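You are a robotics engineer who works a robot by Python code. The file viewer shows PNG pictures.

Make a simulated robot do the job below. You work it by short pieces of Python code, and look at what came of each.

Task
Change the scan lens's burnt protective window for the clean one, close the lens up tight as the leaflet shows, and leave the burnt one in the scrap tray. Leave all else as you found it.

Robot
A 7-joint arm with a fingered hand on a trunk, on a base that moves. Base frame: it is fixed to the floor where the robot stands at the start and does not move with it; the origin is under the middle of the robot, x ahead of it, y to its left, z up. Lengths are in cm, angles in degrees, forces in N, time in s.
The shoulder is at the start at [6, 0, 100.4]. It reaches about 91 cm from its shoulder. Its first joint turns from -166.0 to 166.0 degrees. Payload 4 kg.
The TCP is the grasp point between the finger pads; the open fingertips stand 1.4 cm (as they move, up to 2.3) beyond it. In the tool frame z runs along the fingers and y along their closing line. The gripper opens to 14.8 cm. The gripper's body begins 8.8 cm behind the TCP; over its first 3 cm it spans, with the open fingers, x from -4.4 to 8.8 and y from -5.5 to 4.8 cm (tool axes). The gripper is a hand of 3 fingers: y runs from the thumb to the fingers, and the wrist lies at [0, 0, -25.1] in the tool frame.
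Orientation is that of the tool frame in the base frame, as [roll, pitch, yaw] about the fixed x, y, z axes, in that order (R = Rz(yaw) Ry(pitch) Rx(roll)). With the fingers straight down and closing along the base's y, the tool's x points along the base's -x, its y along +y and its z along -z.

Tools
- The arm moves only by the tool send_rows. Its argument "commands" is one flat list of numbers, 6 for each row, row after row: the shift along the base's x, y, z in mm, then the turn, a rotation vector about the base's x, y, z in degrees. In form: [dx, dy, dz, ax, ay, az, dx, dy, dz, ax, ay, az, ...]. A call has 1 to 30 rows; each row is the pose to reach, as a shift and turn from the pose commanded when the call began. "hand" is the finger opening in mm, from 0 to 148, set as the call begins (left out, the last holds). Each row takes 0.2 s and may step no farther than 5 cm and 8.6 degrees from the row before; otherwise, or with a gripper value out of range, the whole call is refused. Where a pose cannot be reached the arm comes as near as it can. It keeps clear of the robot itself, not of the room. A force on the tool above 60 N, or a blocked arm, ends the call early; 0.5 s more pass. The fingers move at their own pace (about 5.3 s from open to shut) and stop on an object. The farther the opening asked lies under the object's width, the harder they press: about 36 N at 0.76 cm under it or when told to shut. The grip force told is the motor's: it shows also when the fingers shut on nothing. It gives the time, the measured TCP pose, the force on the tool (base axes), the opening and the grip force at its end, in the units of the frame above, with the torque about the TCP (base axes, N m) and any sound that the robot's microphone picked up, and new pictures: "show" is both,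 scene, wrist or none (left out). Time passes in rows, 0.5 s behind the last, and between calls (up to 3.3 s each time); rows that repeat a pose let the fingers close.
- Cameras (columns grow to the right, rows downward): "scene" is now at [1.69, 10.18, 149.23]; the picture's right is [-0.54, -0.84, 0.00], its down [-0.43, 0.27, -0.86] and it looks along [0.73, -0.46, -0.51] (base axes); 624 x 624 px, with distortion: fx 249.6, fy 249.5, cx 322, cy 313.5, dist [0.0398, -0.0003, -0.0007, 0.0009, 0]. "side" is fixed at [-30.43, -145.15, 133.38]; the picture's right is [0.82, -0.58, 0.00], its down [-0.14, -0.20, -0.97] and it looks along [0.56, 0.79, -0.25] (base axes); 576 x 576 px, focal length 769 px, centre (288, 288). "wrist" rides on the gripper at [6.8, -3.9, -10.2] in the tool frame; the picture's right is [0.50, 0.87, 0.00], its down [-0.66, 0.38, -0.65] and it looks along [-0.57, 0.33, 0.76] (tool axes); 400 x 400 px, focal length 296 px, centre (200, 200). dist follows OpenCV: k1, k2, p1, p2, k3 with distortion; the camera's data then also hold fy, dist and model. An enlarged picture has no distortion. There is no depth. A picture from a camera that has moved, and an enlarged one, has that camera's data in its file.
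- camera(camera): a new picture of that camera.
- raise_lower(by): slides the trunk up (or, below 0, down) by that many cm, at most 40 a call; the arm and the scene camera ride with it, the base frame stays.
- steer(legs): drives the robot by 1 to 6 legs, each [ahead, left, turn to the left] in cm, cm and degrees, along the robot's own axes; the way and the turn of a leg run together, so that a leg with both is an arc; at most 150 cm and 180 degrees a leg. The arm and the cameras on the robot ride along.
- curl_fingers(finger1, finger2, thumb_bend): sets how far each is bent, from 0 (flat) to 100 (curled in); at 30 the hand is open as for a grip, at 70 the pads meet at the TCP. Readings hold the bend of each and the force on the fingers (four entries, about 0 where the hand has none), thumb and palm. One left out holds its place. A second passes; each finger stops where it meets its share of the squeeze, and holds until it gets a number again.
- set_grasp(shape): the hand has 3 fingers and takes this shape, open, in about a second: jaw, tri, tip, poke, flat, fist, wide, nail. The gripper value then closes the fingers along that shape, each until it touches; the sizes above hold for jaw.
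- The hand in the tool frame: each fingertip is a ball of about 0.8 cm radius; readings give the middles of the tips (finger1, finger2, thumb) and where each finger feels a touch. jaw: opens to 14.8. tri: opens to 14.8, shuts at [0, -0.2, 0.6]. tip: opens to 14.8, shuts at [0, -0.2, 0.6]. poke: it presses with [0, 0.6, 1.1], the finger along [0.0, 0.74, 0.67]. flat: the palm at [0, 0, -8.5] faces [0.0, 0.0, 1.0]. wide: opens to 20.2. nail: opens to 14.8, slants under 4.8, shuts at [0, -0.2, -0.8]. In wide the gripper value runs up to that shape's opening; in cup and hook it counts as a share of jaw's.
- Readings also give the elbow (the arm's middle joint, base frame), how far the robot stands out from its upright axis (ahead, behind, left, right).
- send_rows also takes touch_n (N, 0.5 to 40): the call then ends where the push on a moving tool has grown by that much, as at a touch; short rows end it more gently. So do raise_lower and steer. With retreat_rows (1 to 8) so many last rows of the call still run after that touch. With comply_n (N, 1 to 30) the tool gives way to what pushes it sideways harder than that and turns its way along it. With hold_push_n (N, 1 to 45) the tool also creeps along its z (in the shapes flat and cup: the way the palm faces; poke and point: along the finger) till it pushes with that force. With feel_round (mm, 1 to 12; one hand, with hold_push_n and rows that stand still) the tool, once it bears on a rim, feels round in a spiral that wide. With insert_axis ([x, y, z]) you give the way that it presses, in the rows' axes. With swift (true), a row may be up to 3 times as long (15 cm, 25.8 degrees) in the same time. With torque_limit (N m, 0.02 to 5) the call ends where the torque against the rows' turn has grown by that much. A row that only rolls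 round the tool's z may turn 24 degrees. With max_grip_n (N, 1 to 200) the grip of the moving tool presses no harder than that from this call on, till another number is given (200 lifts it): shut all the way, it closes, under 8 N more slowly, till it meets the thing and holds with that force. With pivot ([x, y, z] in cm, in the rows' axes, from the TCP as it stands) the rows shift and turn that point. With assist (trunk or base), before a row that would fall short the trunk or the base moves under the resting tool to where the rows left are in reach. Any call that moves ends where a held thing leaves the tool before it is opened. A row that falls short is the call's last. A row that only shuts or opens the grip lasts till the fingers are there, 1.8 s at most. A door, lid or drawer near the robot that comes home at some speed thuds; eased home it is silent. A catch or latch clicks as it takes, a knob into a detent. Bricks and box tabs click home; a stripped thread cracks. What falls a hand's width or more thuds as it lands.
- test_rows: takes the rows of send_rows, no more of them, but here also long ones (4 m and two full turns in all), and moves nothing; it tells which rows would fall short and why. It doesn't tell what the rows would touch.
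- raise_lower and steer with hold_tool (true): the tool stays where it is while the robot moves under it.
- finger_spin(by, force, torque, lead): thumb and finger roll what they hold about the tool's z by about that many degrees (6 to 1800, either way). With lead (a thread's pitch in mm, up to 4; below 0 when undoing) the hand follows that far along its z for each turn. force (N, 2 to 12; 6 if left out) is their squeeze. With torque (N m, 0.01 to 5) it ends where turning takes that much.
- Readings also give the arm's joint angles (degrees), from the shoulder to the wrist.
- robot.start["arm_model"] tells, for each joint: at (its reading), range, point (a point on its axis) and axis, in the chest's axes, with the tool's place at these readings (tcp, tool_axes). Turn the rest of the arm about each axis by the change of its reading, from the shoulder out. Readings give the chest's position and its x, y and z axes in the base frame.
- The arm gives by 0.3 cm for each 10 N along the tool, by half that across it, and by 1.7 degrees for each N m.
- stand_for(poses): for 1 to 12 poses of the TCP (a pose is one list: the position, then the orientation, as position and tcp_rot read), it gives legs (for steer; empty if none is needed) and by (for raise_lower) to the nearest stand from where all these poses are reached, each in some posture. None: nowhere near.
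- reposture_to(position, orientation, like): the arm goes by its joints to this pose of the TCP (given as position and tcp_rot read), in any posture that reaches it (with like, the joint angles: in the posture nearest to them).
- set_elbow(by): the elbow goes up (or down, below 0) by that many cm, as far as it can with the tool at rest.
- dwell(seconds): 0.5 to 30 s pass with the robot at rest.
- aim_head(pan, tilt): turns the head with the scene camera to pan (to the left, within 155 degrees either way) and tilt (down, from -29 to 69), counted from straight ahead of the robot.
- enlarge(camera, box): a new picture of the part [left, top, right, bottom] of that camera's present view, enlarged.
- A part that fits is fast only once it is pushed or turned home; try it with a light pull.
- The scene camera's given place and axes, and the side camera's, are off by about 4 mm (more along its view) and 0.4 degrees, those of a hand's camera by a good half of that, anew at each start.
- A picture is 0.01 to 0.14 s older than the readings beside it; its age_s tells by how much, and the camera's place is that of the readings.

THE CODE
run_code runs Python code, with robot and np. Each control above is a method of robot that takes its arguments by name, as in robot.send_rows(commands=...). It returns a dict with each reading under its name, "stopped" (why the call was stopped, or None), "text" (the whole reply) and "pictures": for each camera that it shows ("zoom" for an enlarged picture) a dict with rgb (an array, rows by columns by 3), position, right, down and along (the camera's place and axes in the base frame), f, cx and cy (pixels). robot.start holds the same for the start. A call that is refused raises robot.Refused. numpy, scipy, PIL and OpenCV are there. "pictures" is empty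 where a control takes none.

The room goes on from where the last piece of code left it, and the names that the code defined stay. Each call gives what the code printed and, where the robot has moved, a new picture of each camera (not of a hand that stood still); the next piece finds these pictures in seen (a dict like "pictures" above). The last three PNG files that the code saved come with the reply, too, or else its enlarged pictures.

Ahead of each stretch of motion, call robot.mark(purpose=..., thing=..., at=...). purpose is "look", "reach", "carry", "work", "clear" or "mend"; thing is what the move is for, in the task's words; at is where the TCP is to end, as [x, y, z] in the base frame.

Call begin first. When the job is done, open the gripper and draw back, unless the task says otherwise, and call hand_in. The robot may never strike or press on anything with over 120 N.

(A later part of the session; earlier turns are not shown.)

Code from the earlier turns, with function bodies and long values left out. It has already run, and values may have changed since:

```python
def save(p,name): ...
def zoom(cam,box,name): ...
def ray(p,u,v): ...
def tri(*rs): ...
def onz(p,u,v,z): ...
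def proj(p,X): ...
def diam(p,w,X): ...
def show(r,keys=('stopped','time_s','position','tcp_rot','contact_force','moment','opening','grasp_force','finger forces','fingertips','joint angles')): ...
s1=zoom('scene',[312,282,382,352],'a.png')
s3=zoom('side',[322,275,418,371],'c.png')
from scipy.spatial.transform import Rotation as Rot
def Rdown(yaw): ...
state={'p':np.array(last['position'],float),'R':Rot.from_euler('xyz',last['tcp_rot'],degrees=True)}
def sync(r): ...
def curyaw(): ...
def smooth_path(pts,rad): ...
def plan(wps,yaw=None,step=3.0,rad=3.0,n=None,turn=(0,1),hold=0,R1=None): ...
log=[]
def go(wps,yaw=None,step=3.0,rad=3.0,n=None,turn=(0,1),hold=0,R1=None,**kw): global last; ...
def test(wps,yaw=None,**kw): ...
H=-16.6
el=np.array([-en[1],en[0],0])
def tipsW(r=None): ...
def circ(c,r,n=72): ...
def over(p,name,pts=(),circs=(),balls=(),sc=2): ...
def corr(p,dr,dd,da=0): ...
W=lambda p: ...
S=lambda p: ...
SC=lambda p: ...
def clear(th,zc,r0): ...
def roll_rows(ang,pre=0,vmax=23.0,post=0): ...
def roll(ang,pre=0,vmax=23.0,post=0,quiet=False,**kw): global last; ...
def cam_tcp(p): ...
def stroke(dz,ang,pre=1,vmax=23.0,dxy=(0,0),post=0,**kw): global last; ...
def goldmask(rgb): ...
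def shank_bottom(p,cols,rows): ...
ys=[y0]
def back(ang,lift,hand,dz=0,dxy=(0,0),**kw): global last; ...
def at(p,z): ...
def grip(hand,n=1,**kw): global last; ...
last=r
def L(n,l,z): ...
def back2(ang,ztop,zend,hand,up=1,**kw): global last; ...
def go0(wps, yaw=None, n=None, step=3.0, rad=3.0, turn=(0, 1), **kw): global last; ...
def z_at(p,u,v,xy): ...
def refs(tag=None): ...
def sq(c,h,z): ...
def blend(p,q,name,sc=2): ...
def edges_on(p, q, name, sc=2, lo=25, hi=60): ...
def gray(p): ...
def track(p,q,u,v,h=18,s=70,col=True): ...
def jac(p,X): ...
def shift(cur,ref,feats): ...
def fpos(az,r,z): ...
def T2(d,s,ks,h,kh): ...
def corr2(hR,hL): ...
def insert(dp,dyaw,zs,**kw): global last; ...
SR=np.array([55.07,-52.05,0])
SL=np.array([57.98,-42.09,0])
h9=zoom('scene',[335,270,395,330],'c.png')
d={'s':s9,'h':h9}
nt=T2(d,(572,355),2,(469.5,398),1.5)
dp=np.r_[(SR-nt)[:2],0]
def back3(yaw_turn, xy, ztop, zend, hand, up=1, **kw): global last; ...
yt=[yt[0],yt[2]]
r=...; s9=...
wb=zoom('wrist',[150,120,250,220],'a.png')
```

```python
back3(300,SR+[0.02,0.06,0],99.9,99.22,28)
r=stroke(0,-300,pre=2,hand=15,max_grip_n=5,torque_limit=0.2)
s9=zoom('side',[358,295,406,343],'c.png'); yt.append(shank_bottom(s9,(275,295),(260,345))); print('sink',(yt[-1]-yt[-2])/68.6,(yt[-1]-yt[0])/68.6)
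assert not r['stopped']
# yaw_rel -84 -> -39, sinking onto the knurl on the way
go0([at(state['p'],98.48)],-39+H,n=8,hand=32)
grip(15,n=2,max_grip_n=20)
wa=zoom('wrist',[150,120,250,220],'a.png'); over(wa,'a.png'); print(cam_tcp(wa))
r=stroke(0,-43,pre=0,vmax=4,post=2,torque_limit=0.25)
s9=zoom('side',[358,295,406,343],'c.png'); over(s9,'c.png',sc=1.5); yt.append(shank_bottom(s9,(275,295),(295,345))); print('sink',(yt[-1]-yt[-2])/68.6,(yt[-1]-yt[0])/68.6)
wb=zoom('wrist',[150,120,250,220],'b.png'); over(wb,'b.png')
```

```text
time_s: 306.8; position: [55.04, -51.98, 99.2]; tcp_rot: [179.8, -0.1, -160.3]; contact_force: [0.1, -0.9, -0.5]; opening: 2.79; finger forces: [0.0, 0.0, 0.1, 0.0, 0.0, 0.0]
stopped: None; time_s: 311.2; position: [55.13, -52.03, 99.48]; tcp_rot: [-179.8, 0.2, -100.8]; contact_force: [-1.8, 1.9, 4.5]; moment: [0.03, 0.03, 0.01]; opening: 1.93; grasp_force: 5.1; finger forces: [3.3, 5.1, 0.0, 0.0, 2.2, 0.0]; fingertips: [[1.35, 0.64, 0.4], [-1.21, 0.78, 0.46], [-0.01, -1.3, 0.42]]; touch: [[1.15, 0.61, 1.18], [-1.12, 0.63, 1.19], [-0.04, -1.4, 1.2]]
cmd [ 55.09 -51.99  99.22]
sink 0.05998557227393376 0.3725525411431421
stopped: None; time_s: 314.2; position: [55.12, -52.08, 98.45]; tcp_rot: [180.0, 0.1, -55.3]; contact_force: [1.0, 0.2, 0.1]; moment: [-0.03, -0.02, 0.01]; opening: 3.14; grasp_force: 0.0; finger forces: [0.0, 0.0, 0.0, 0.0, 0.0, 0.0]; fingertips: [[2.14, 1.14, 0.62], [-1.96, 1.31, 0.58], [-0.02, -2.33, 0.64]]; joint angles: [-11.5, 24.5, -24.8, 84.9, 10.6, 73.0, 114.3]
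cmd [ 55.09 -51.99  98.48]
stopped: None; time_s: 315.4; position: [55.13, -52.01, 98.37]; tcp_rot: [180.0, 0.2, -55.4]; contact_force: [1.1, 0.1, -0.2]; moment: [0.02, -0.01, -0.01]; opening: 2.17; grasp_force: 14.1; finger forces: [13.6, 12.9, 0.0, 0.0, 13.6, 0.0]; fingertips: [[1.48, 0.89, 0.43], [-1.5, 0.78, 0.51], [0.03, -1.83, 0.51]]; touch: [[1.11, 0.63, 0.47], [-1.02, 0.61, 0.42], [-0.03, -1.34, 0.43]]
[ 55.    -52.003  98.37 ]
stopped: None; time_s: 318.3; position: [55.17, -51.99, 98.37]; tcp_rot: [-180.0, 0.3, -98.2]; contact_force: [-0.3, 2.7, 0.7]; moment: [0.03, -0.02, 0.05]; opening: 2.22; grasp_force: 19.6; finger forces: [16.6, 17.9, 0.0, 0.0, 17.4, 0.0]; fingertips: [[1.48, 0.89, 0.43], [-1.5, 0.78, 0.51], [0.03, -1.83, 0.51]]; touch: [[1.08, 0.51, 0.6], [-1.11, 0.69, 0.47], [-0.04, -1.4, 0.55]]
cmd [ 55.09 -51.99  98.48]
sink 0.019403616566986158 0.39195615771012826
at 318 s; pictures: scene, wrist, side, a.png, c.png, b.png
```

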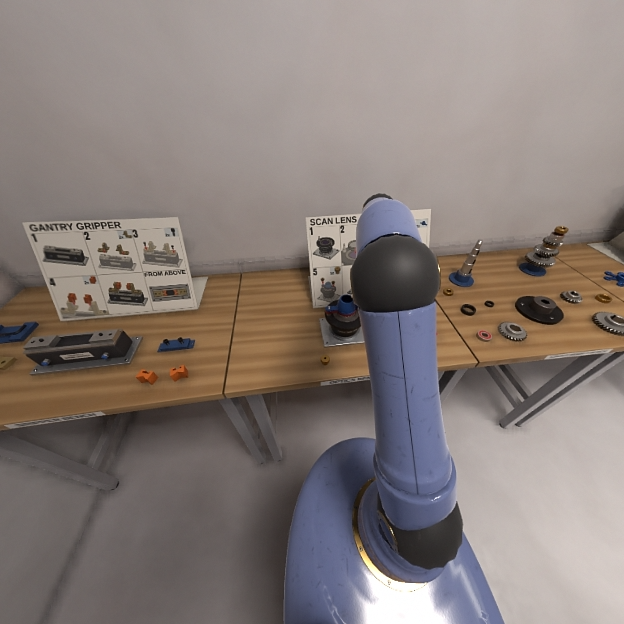

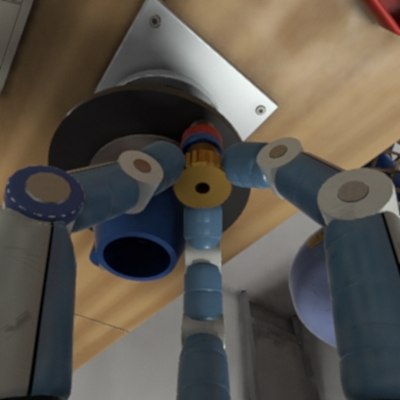

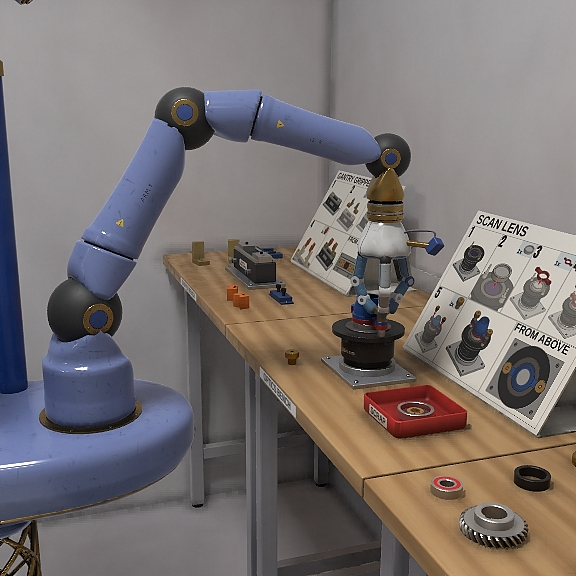

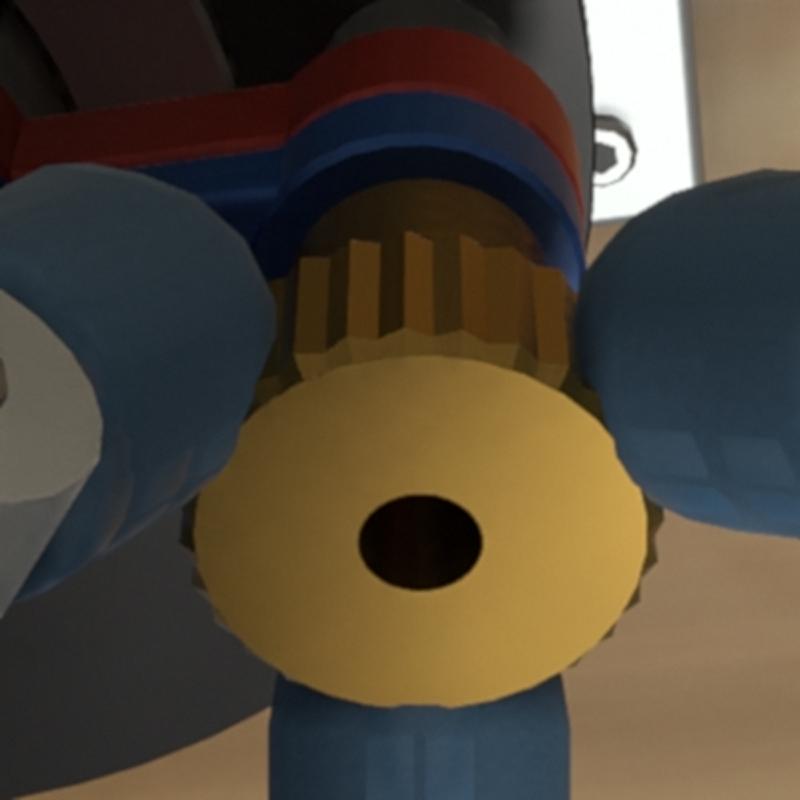

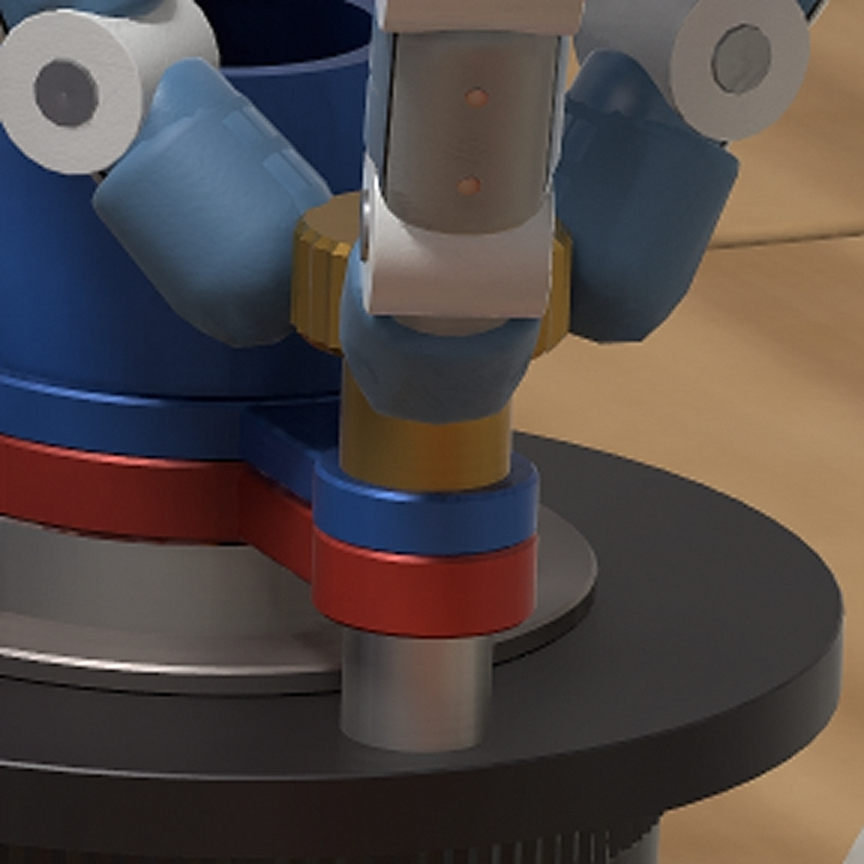

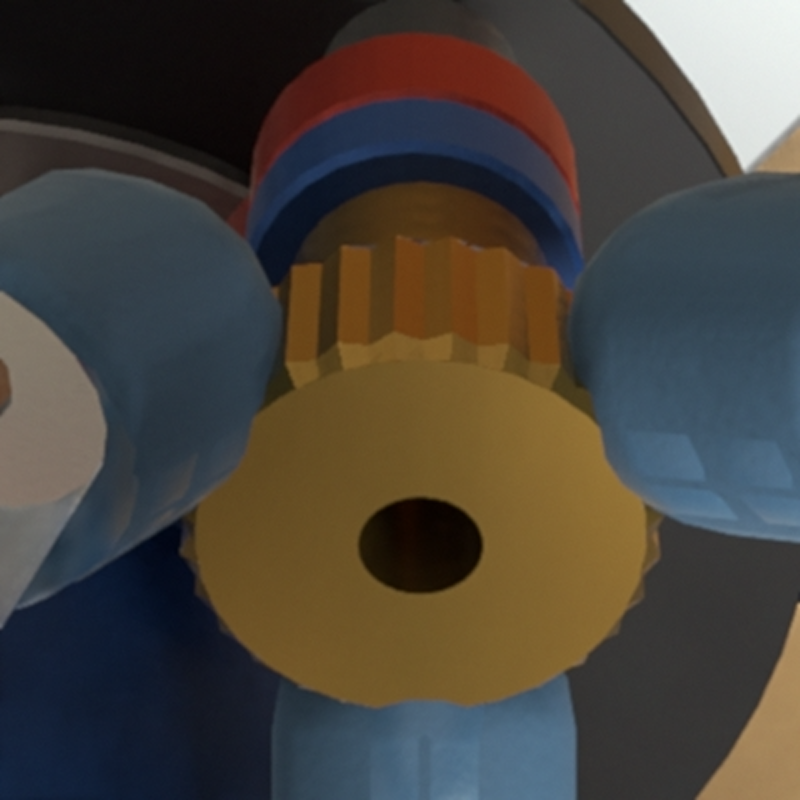

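```python
for k in range(3):
    r=stroke(0,43,pre=1,vmax=15,hand=31)
    grip(15,n=2,max_grip_n=20)
    wa=zoom('wrist',[150,120,250,220],'a.png'); over(wa,'a.png')
    r=stroke(0,-43,pre=0,vmax=4,post=1,torque_limit=0.25)
    if r['stopped'] or r['moment'][2]>0.12: break
s9=zoom('side',[358,295,406,343],'c.png'); over(s9,'c.png',sc=1.5)
wb=zoom('wrist',[150,120,250,220],'b.png'); over(wb,'b.png')
```

```text
stopped: None; time_s: 320.4; position: [54.98, -51.97, 98.4]; tcp_rot: [179.7, 0.1, -55.1]; contact_force: [0.6, 0.6, -0.5]; moment: [-0.04, -0.02, -0.01]; opening: 3.31; grasp_force: 0.0; finger forces: [0.0, 0.0, 0.0, 0.0, 0.1, 0.0]; fingertips: [[2.05, 1.18, 0.42], [-1.97, 1.18, 0.57], [-0.04, -2.34, 0.62]]; touch: None
cmd [ 55.09 -51.99  98.48]
stopped: None; time_s: 321.7; position: [55.09, -52.1, 98.46]; tcp_rot: [179.9, 0.2, -55.3]; contact_force: [0.2, 1.4, 0.1]; moment: [0.0, -0.03, -0.05]; opening: 2.37; grasp_force: 19.7; finger forces: [15.5, 16.2, 0.0, 0.1, 16.8, 0.0]; fingertips: [[1.5, 0.93, 0.48], [-1.6, 0.91, 0.53], [0.02, -1.8, 0.44]]; touch: [[1.07, 0.61, 0.47], [-1.16, 0.75, 0.51], [-0.02, -1.29, 0.46]]
stopped: None; time_s: 324.5; position: [55.05, -52.1, 98.45]; tcp_rot: [-179.8, -0.2, -98.1]; contact_force: [0.0, 2.4, -0.2]; moment: [0.0, 0.02, 0.13]; opening: 2.37; grasp_force: 19.9; finger forces: [15.4, 17.7, 0.0, 0.1, 17.4, 0.0]; fingertips: [[1.56, 0.84, 0.5], [-1.51, 0.97, 0.49], [0.02, -1.8, 0.44]]; touch: [[1.1, 0.51, 0.59], [-0.98, 0.74, 0.48], [0.04, -1.3, 0.54]]
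cmd [ 55.09 -51.99  98.48]
at 325 s; pictures: scene, wrist, side, a.png, c.png, b.png
```

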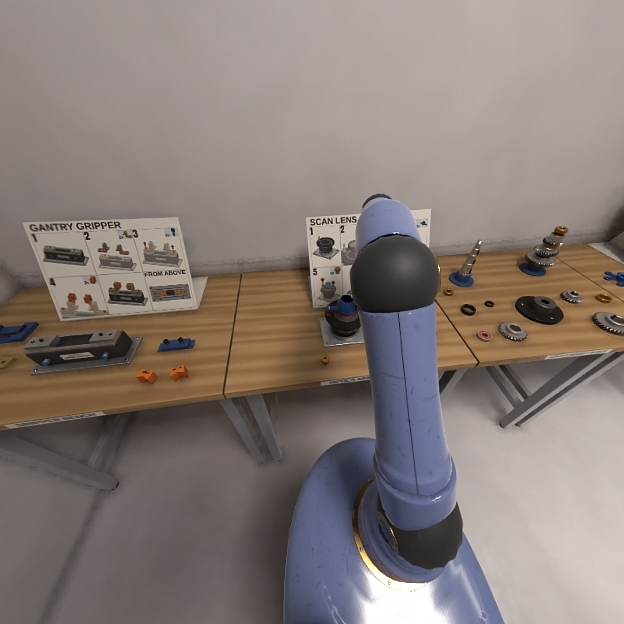

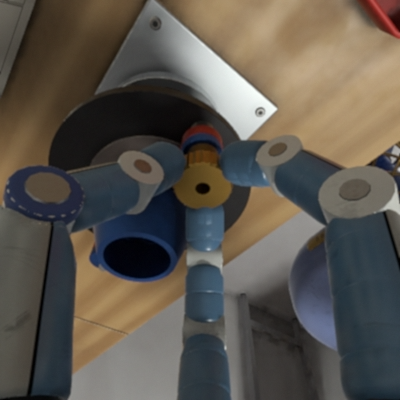

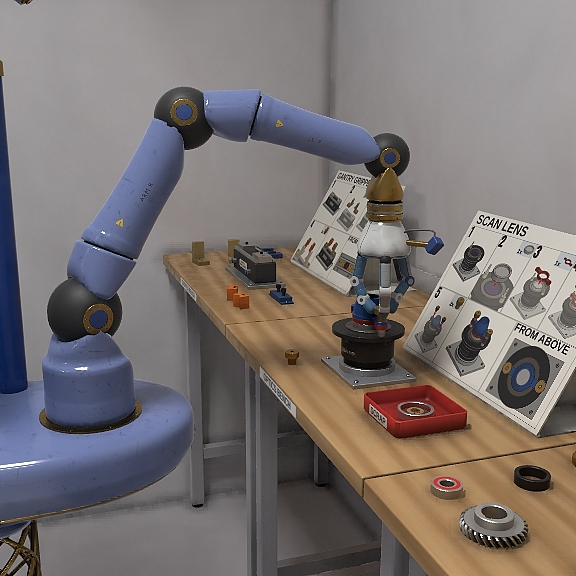

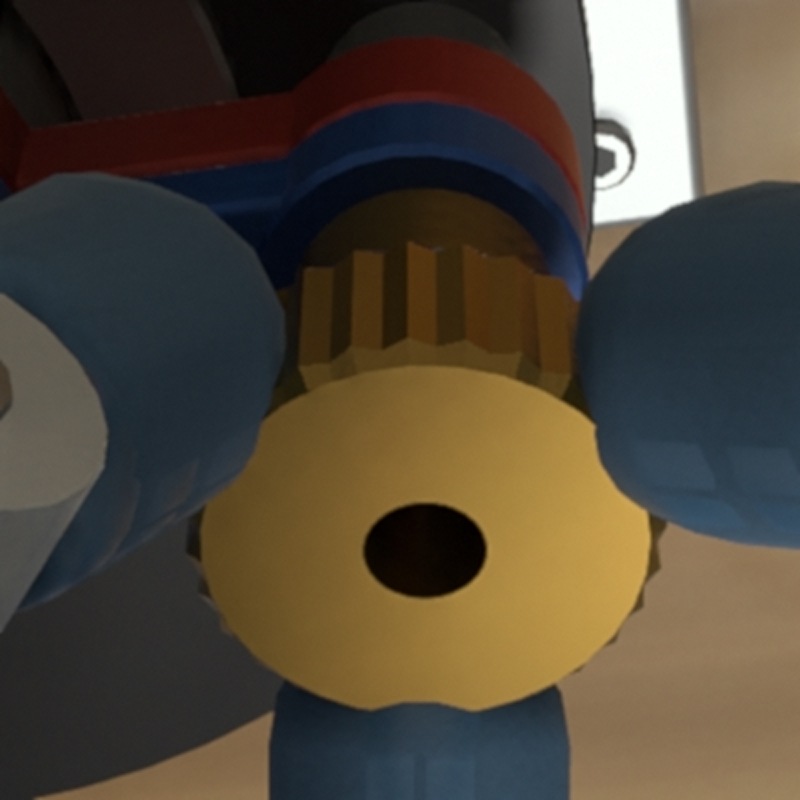

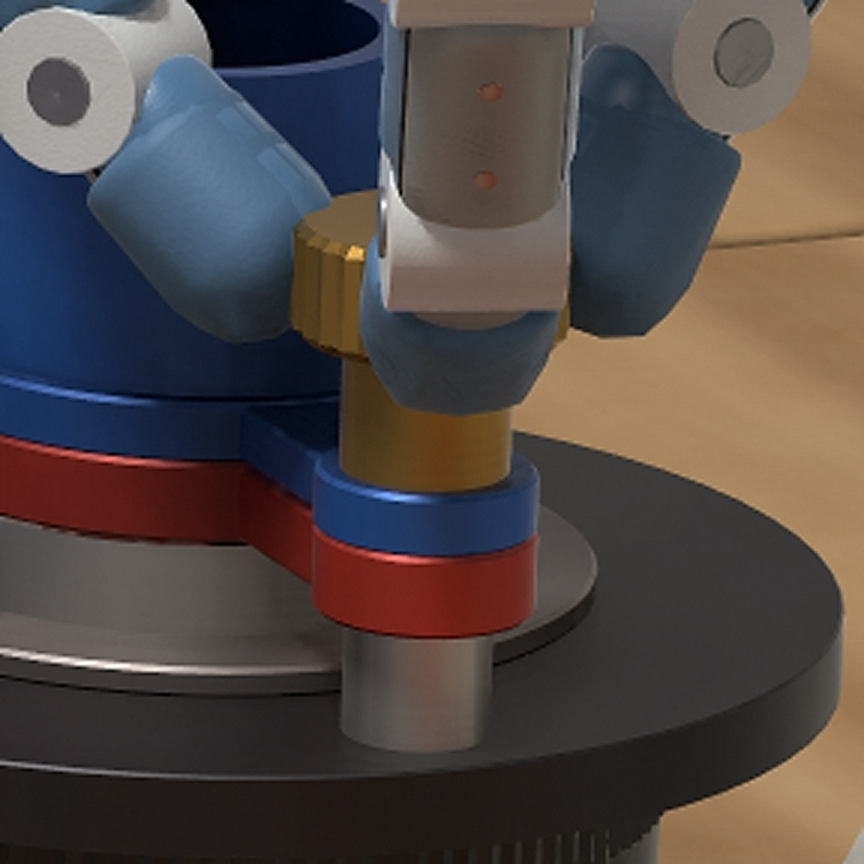

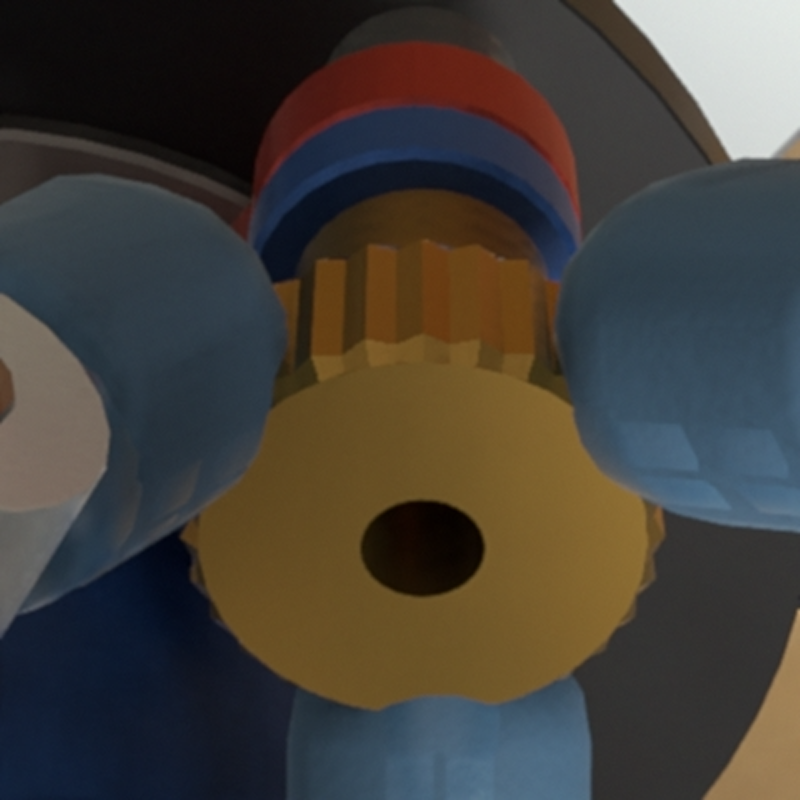

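```python
r=stroke(0,43,pre=1,vmax=15,hand=31)
grip(15,n=2,max_grip_n=22)
wa=zoom('wrist',[150,120,250,220],'a.png'); over(wa,'a.png')
r=stroke(0,-43,pre=0,vmax=3,post=1,torque_limit=0.3)
s9=zoom('side',[358,295,406,343],'c.png'); over(s9,'c.png',sc=1.5)
wb=zoom('wrist',[150,120,250,220],'b.png'); over(wb,'b.png')
```

```text
stopped: None; time_s: 326.6; position: [54.99, -52.01, 98.37]; tcp_rot: [-180.0, 0.2, -55.1]; contact_force: [-0.5, 1.0, 0.3]; moment: [-0.02, 0.0, 0.0]; opening: 3.0; grasp_force: 0.0; finger forces: [0.0, 0.1, 0.1, 0.0, 0.1, 0.0]; fingertips: [[1.85, 0.85, 0.54], [-1.9, 1.05, 0.6], [-0.01, -2.21, 0.58]]; touch: None
cmd [ 55.09 -51.99  98.48]
stopped: None; time_s: 328.0; position: [55.1, -51.97, 98.32]; tcp_rot: [-180.0, 0.3, -55.4]; contact_force: [0.4, 2.5, 0.0]; moment: [0.0, 0.01, -0.05]; opening: 2.35; grasp_force: 14.8; finger forces: [12.5, 13.0, 0.0, 0.1, 14.1, 0.0]; fingertips: [[1.5, 1.01, 0.57], [-1.5, 0.94, 0.54], [-0.01, -1.76, 0.54]]; touch: [[1.27, 0.5, 0.52], [-1.09, 0.58, 0.5], [0.03, -1.31, 0.54]]
stopped: None; time_s: 333.9; position: [55.13, -51.98, 98.31]; tcp_rot: [-179.9, 0.1, -97.5]; contact_force: [-0.9, -0.1, 0.4]; moment: [0.0, -0.01, 0.26]; opening: 2.25; grasp_force: 22.6; finger forces: [19.7, 21.0, 0.1, 0.0, 20.1, 0.1]; fingertips: [[1.5, 0.78, 0.43], [-1.49, 0.85, 0.56], [-0.01, -1.76, 0.54]]; touch: [[1.05, 0.58, 0.55], [-1.17, 0.59, 0.56], [0.08, -1.34, 0.5]]
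cmd [ 55.09 -51.99  98.48]
at 334 s; pictures: scene, wrist, side, a.png, c.png, b.png
```

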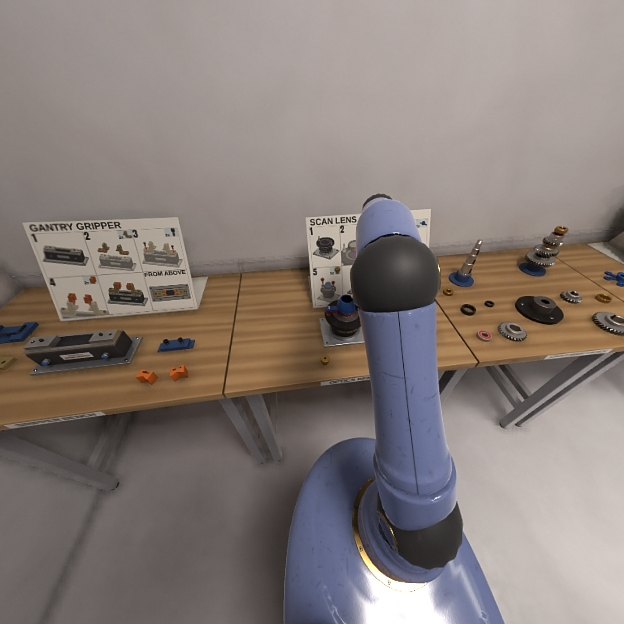

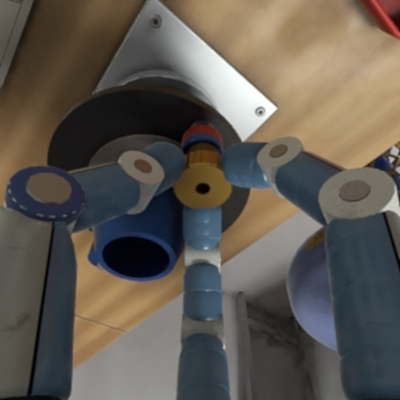

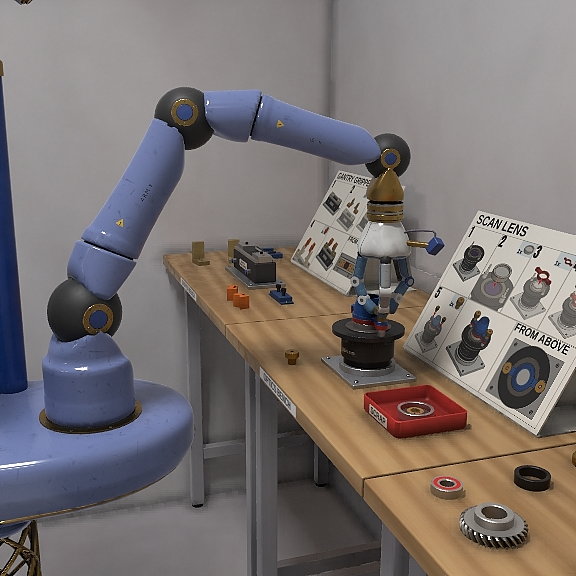

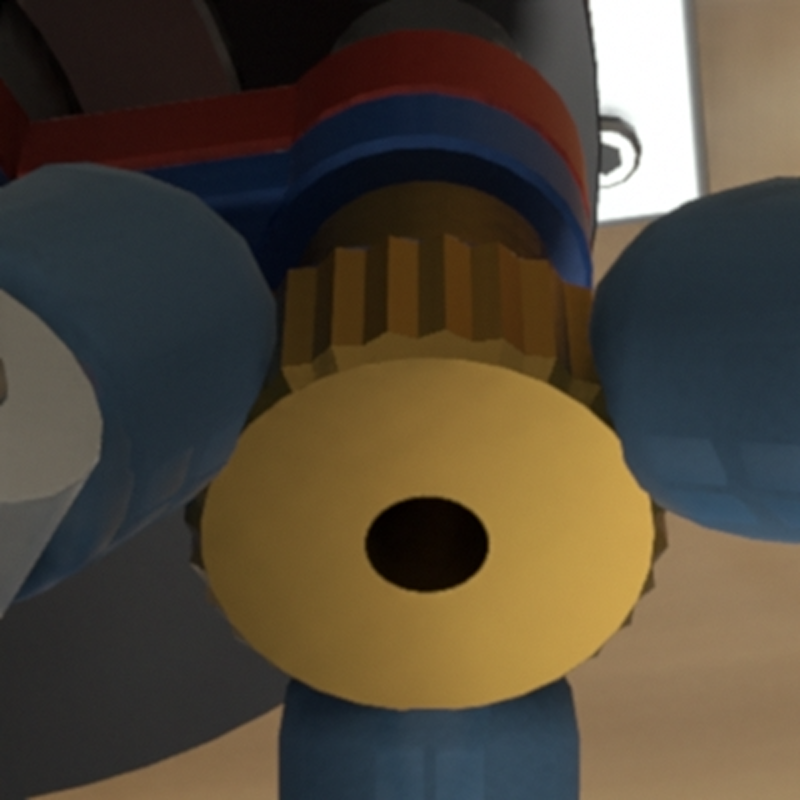

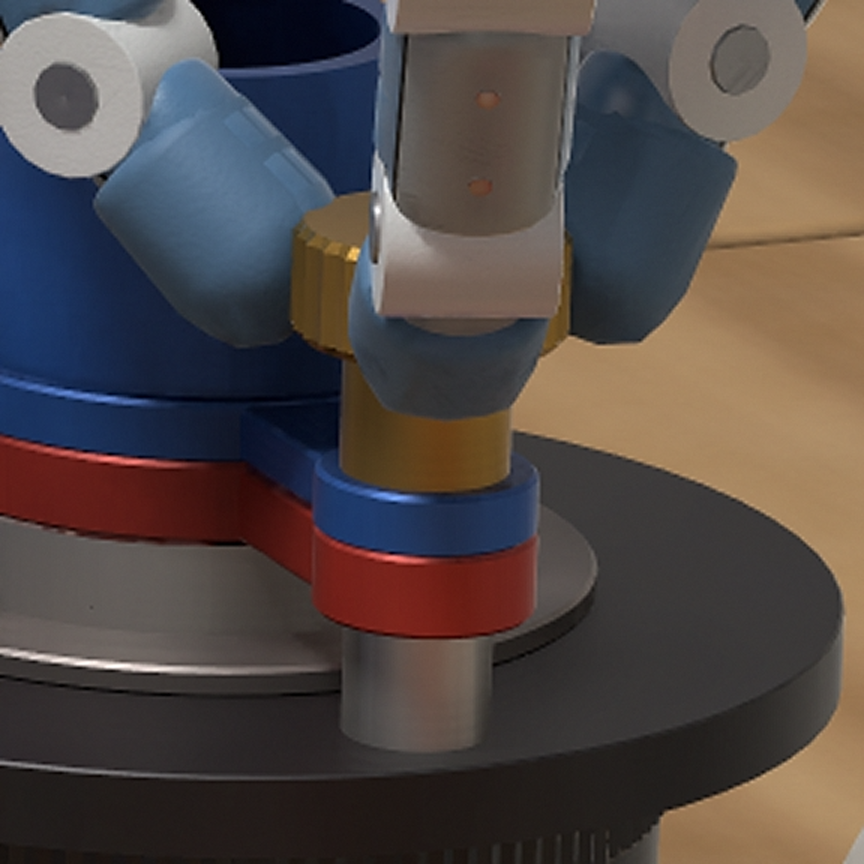

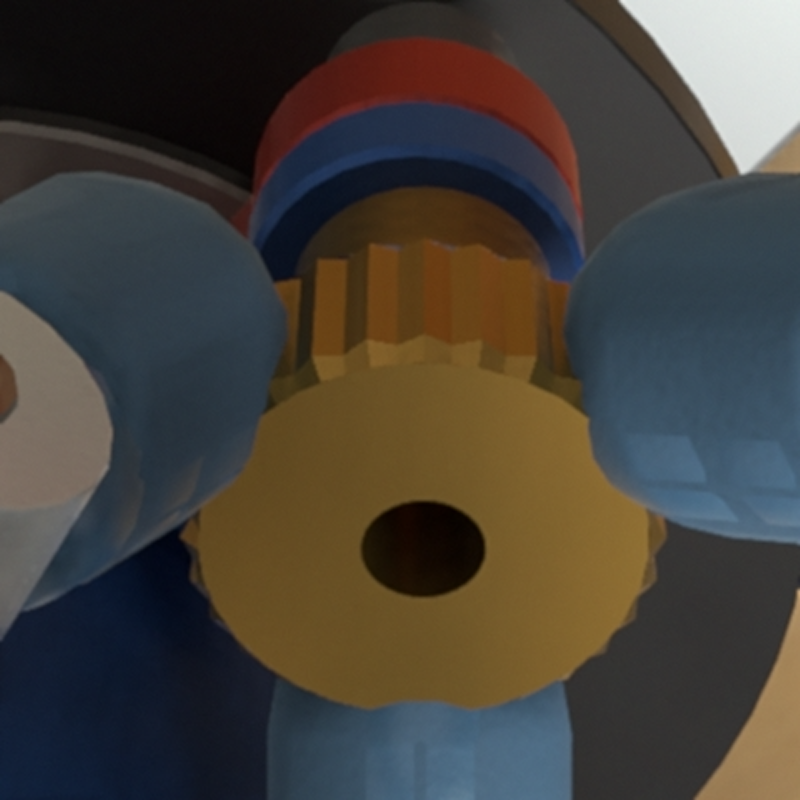

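```python
state['p']=np.array([55.08,-52.0,98.38])
robot.mark(purpose='clear',thing='right thumb nut of the scan lens',at=list(at(SR,102)))
grip(36)
PLa=np.array([47.82,-36.17,0])
print(curyaw())
# the wrist is near its clockwise end: unwind it anticlockwise on the way, to yaw_rel 150
def go_turn(wps,ang,n,rad,turn,**kw):
    global last
    rows,p1,_=plan(wps,None,3.0,rad,n)
    i0,i1=turn; k=i1-i0
    w=np.minimum(np.minimum(np.arange(1,k+1),np.arange(k,0,-1))/1.5,1.0); a=np.r_[np.zeros(i0),np.cumsum(w)/w.sum()*ang,np.full(n-i1,ang)]
    rows[:,3:]=0; rows[:,5]=a; print('max step',np.abs(np.diff(np.r_[0,a])).max())
    print(robot.test_rows(commands=[float(x) for x in rows.ravel()])['text'])
    r=robot.send_rows(commands=[float(x) for x in rows.ravel()],**kw); last=r; log.append(r)
    if r['stopped']: sync(r); print(r['text'])
    else: state['p']=p1; state['R']=Rot.from_rotvec([0,0,ang],degrees=True)*state['R']
    show(r); return r
robot.mark(purpose='reach',thing='left thumb nut of the scan lens',at=list(at(PLa,87.65)))
go([at(state['p'],101.3)],n=4)
r=go_turn([at(state['p'],103),at(PLa,103),at(PLa,96)],232,30,[1.5,3],(0,30))
r=go([at(PLa,89.4)],150+H,step=2.5)
wb=zoom('wrist',[150,120,250,220],'a.png'); over(wb,'a.png'); print(cam_tcp(wb))
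s9=zoom('side',[322,275,418,371],'c.png'); edges_on(s9,s3,'c.png',sc=2)
for uv in [(360,193),(360,238),(385,215),(480,330),(400,420)]: print(uv,track(s3,s9,*uv,h=16,s=5))
```

```text
stopped: None; time_s: 335.1; position: [55.14, -51.97, 98.37]; tcp_rot: [-179.9, 0.1, -98.2]; contact_force: [-0.8, -0.2, 0.0]; moment: [0.01, -0.05, 0.08]; opening: 3.68; grasp_force: 0.1; finger forces: [0.0, 0.1, 0.0, 0.0, 0.0, 0.0]; fingertips: [[2.21, 1.25, 0.56], [-2.2, 1.19, 0.6], [0.0, -2.59, 0.46]]; touch: None
-98.60000000000001
stopped: None; time_s: 336.3; position: [55.02, -51.91, 101.18]; tcp_rot: [-179.9, 0.1, -98.2]; contact_force: [-0.4, 0.1, 0.1]; moment: [-0.03, 0.0, -0.01]; opening: 3.68; grasp_force: 0.1; finger forces: [0.0, 0.1, 0.0, 0.1, 0.0, 0.1]; fingertips: [[2.21, 1.25, 0.56], [-2.2, 1.19, 0.6], [0.0, -2.59, 0.46]]; joint angles: [-17.1, 24.9, -33.4, 81.4, 13.8, 77.7, 155.1]
cmd [ 55.08 -52.   101.3 ]
max step 7.909090909090935
every row is in reach
fingertips at the last pose, as now bent (base frame): [[47.3, -33.7, 95.4], [50.2, -37.0, 95.4], [46.0, -38.0, 95.5]]
stopped: None; time_s: 342.8; position: [47.82, -36.25, 96.04]; tcp_rot: [-179.6, 0.0, 133.9]; contact_force: [0.8, -0.1, 0.0]; moment: [0.0, 0.0, -0.01]; opening: 3.68; grasp_force: 0.0; finger forces: [0.0, 0.0, 0.0, 0.0, 0.0, 0.0]; fingertips: [[2.21, 1.25, 0.56], [-2.2, 1.19, 0.6], [0.0, -2.59, 0.46]]; joint angles: [-13.8, 6.5, -1.9, 112.0, 0.0, 61.7, -48.4]
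stopped: None; time_s: 343.9; position: [47.88, -36.39, 89.38]; tcp_rot: [-179.8, 0.0, 133.8]; contact_force: [-0.4, -0.1, -0.2]; moment: [0.01, -0.03, 0.03]; opening: 3.68; grasp_force: 0.1; finger forces: [0.0, 0.0, 0.0, 0.0, 0.1, 0.0]; fingertips: [[2.21, 1.25, 0.56], [-2.2, 1.19, 0.6], [0.0, -2.59, 0.46]]; joint angles: [-13.5, 12.0, -1.7, 118.2, 0.2, 50.1, -48.5]
cmd [ 47.82 -36.17  89.4 ]
[ 47.806 -36.101  89.44 ]
(360, 193) (array([0.791, 0.106], dtype=float32), 0.9248291850090027)
(360, 238) (array([0.908, 0.073], dtype=float32), 0.9248864650726318)
(385, 215) (array([0.768, 0.193], dtype=float32), 0.8755267262458801)
(480, 330) (array([0.108, 0.022], dtype=float32), 0.9885770678520203)
(400, 420) (array([ 0.007, -0.017], dtype=float32), 0.9875616431236267)
at 344 s; pictures: scene, wrist, side, a.png, c.png
```

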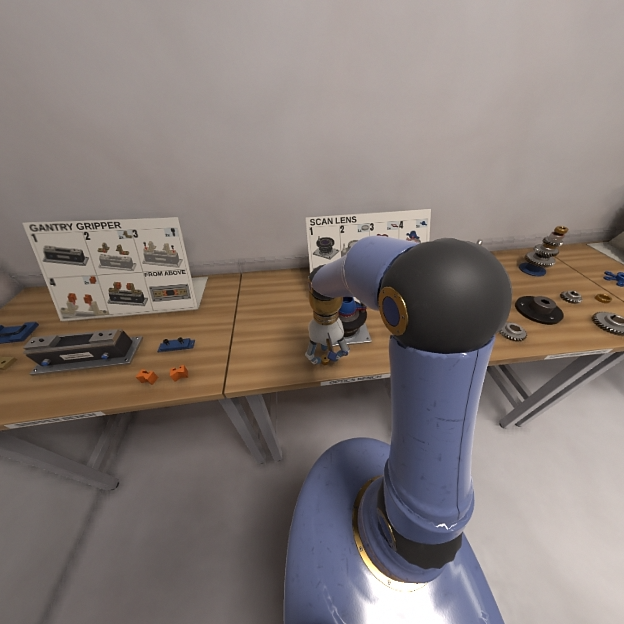

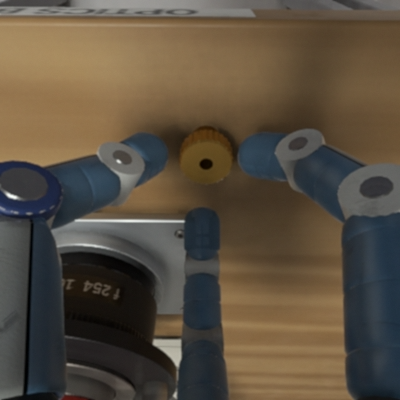

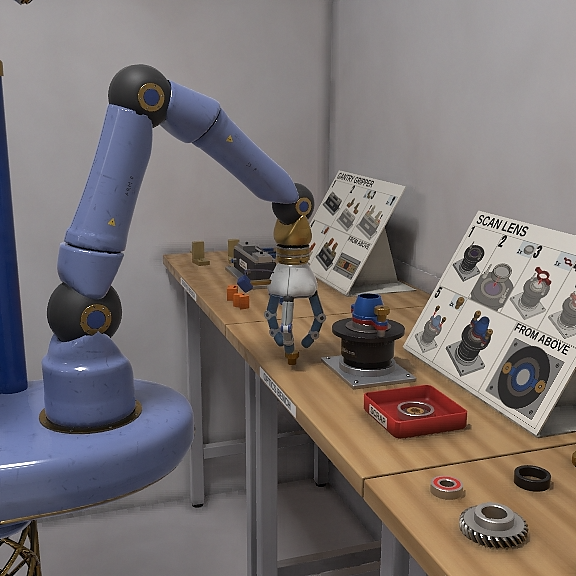

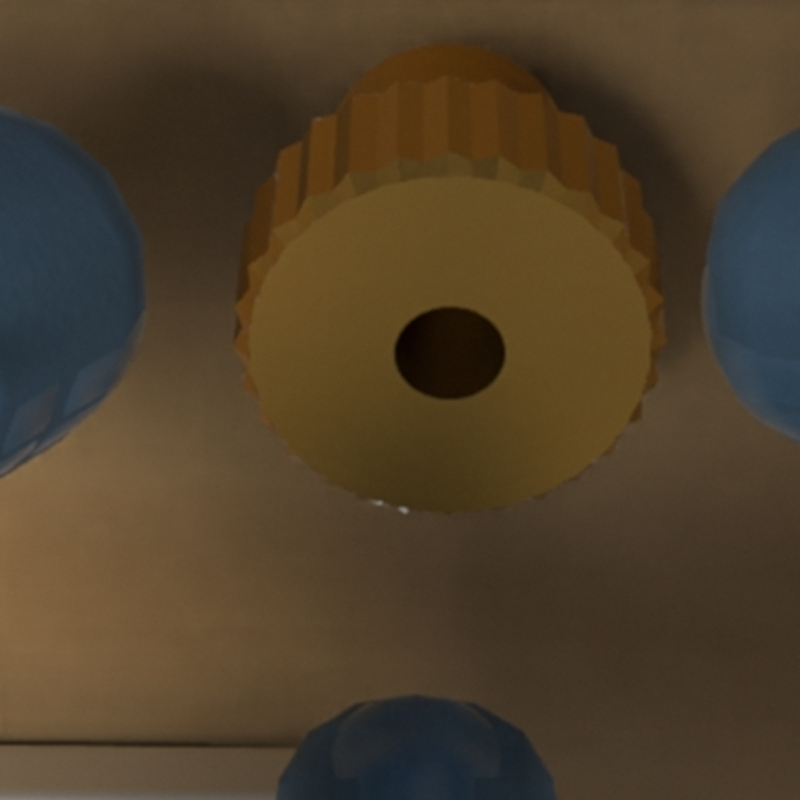

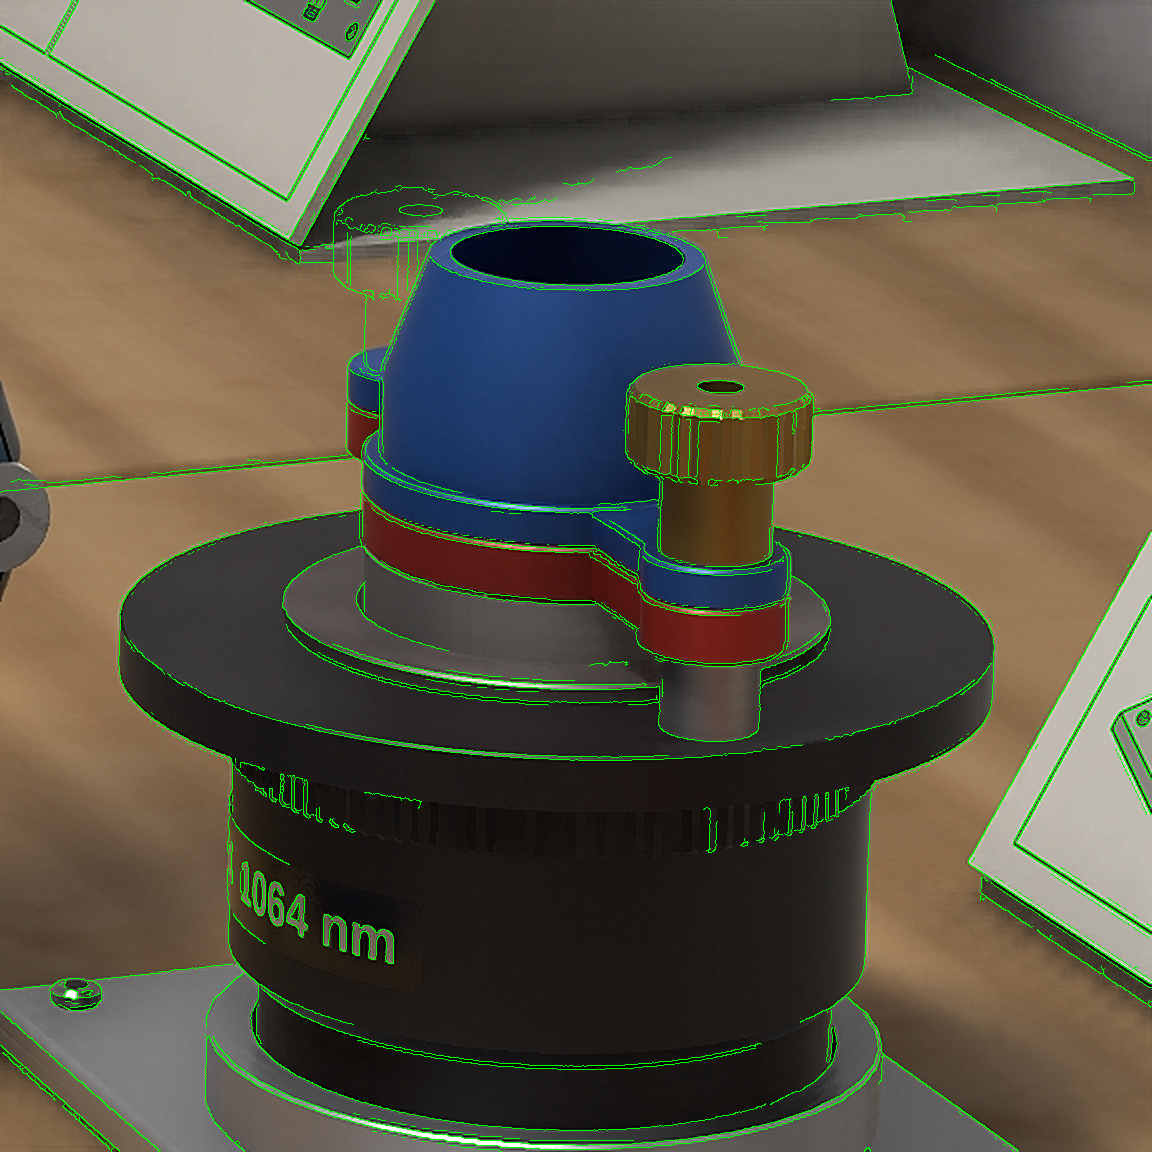

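```python
r=go([at(state['p']+0.15*el,87.62)],n=4,touch_n=6,hand=32)
state['p']=np.array([47.85,-36.13,87.63])
grip(15,n=2,max_grip_n=7)
robot.mark(purpose='carry',thing='left thumb nut of the scan lens',at=list(at(SL,98.9)))
r=go([at(state['p'],101.5),at(SL,101.5),at(SL,99.9)],step=3.0,rad=[3.5,1.3])
wb=zoom('wrist',[150,120,250,220],'a.png'); over(wb,'a.png'); print(cam_tcp(wb))
s9=zoom('side',[335,275,383,323],'b.png'); over(S(s9),'b.png',sc=2,circs=[(at(SL,97.25),0.79)],pts=[at(SL,99.7)])
h9=zoom('scene',[298,270,358,330],'c.png'); over(SC(h9),'c.png',sc=1.5,pts=[at(SL,99.7),at(SL,96.65)])
```

```text
time_s: 345.2
position: [47.74, -36.23, 88.51]
tcp_rot: [-179.8, 0.1, 133.7]
contact_force: [-0.3, 0.6, 0.0]
moment: [0.03, -0.01, -0.02]
opening: 3.22
grasp_force: 0.2
shape: tip
bend: [61.0, 61.0, 61.0]
finger forces: [0.2, 0.0, 0.0, 0.0, 0.1, 0.1]
fingertips: [[2.03, 1.35, 0.59], [-2.05, 1.16, 0.62], [0.03, -2.43, 0.61]]
joint angles: [-13.4, 12.7, -1.6, 119.0, 0.2, 48.4, -48.4]
elbow: [21.48, -33.7, 132.18]
joints allow a turn about the tool's z of: [280.0, -130.0]
trunk travel left (down, up): [-43.9, 15.1]
robot x, y, heading: [4.72, -31.46, -16.5]
stands out: [49.1, 34.5, 32.8, 30.9]
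chest position: [4.62, -31.54, 100.38]
chest axes: [[0.9594, -0.2822, -0.0002], [0.2822, 0.9594, -0.0001], [0.0002, 0.0, 1.0]]
head pan, tilt: [-8.1, 44.9]
stopped in row 4: the force on the tool changed by as much as was asked; the commanded pose now lies on the row's line, as far along as the tool gotstopped: stopped in row 4: the force on the tool changed by as much as was asked; the commanded pose now lies on the row's line, as far along as the tool got; time_s: 345.2; position: [47.74, -36.23, 88.51]; tcp_rot: [-179.8, 0.1, 133.7]; contact_force: [-0.3, 0.6, 0.0]; moment: [0.03, -0.01, -0.02]; opening: 3.22; grasp_force: 0.2; finger forces: [0.2, 0.0, 0.0, 0.0, 0.1, 0.1]; fingertips: [[2.03, 1.35, 0.59], [-2.05, 1.16, 0.62], [0.03, -2.43, 0.61]]; joint angles: [-13.4, 12.7, -1.6, 119.0, 0.2, 48.4, -48.4]
cmd [ 47.74 -36.23  88.51]
stopped: None; time_s: 346.9; position: [47.88, -36.15, 88.57]; tcp_rot: [-179.8, 0.1, 133.7]; contact_force: [0.1, 0.8, 0.9]; moment: [0.01, 0.0, -0.02]; opening: 1.47; grasp_force: 0.1; finger forces: [0.0, 0.1, 0.1, 0.1, 0.1, 0.0]; fingertips: [[1.51, 0.96, 0.7], [-1.42, 0.81, 0.61], [0.03, -1.54, 0.65]]; touch: None
stopped: None; time_s: 349.9; position: [57.88, -42.05, 100.79]; tcp_rot: [-179.8, 0.0, 133.7]; contact_force: [-0.2, 0.1, 0.2]; moment: [0.03, 0.02, -0.01]; opening: 1.56; grasp_force: 0.0; finger forces: [0.0, 0.1, 0.0, 0.0, 0.1, 0.0]; fingertips: [[1.41, 0.76, 0.58], [-1.42, 0.81, 0.61], [-0.04, -1.6, 0.59]]; joint angles: [-8.2, 22.4, -3.1, 81.5, 1.0, 76.4, -55.0]
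cmd [ 57.98 -42.09  99.9 ]
[ 57.884 -41.969 100.938]
at 350 s; pictures: scene, wrist, side, a.png, b.png, c.png
```

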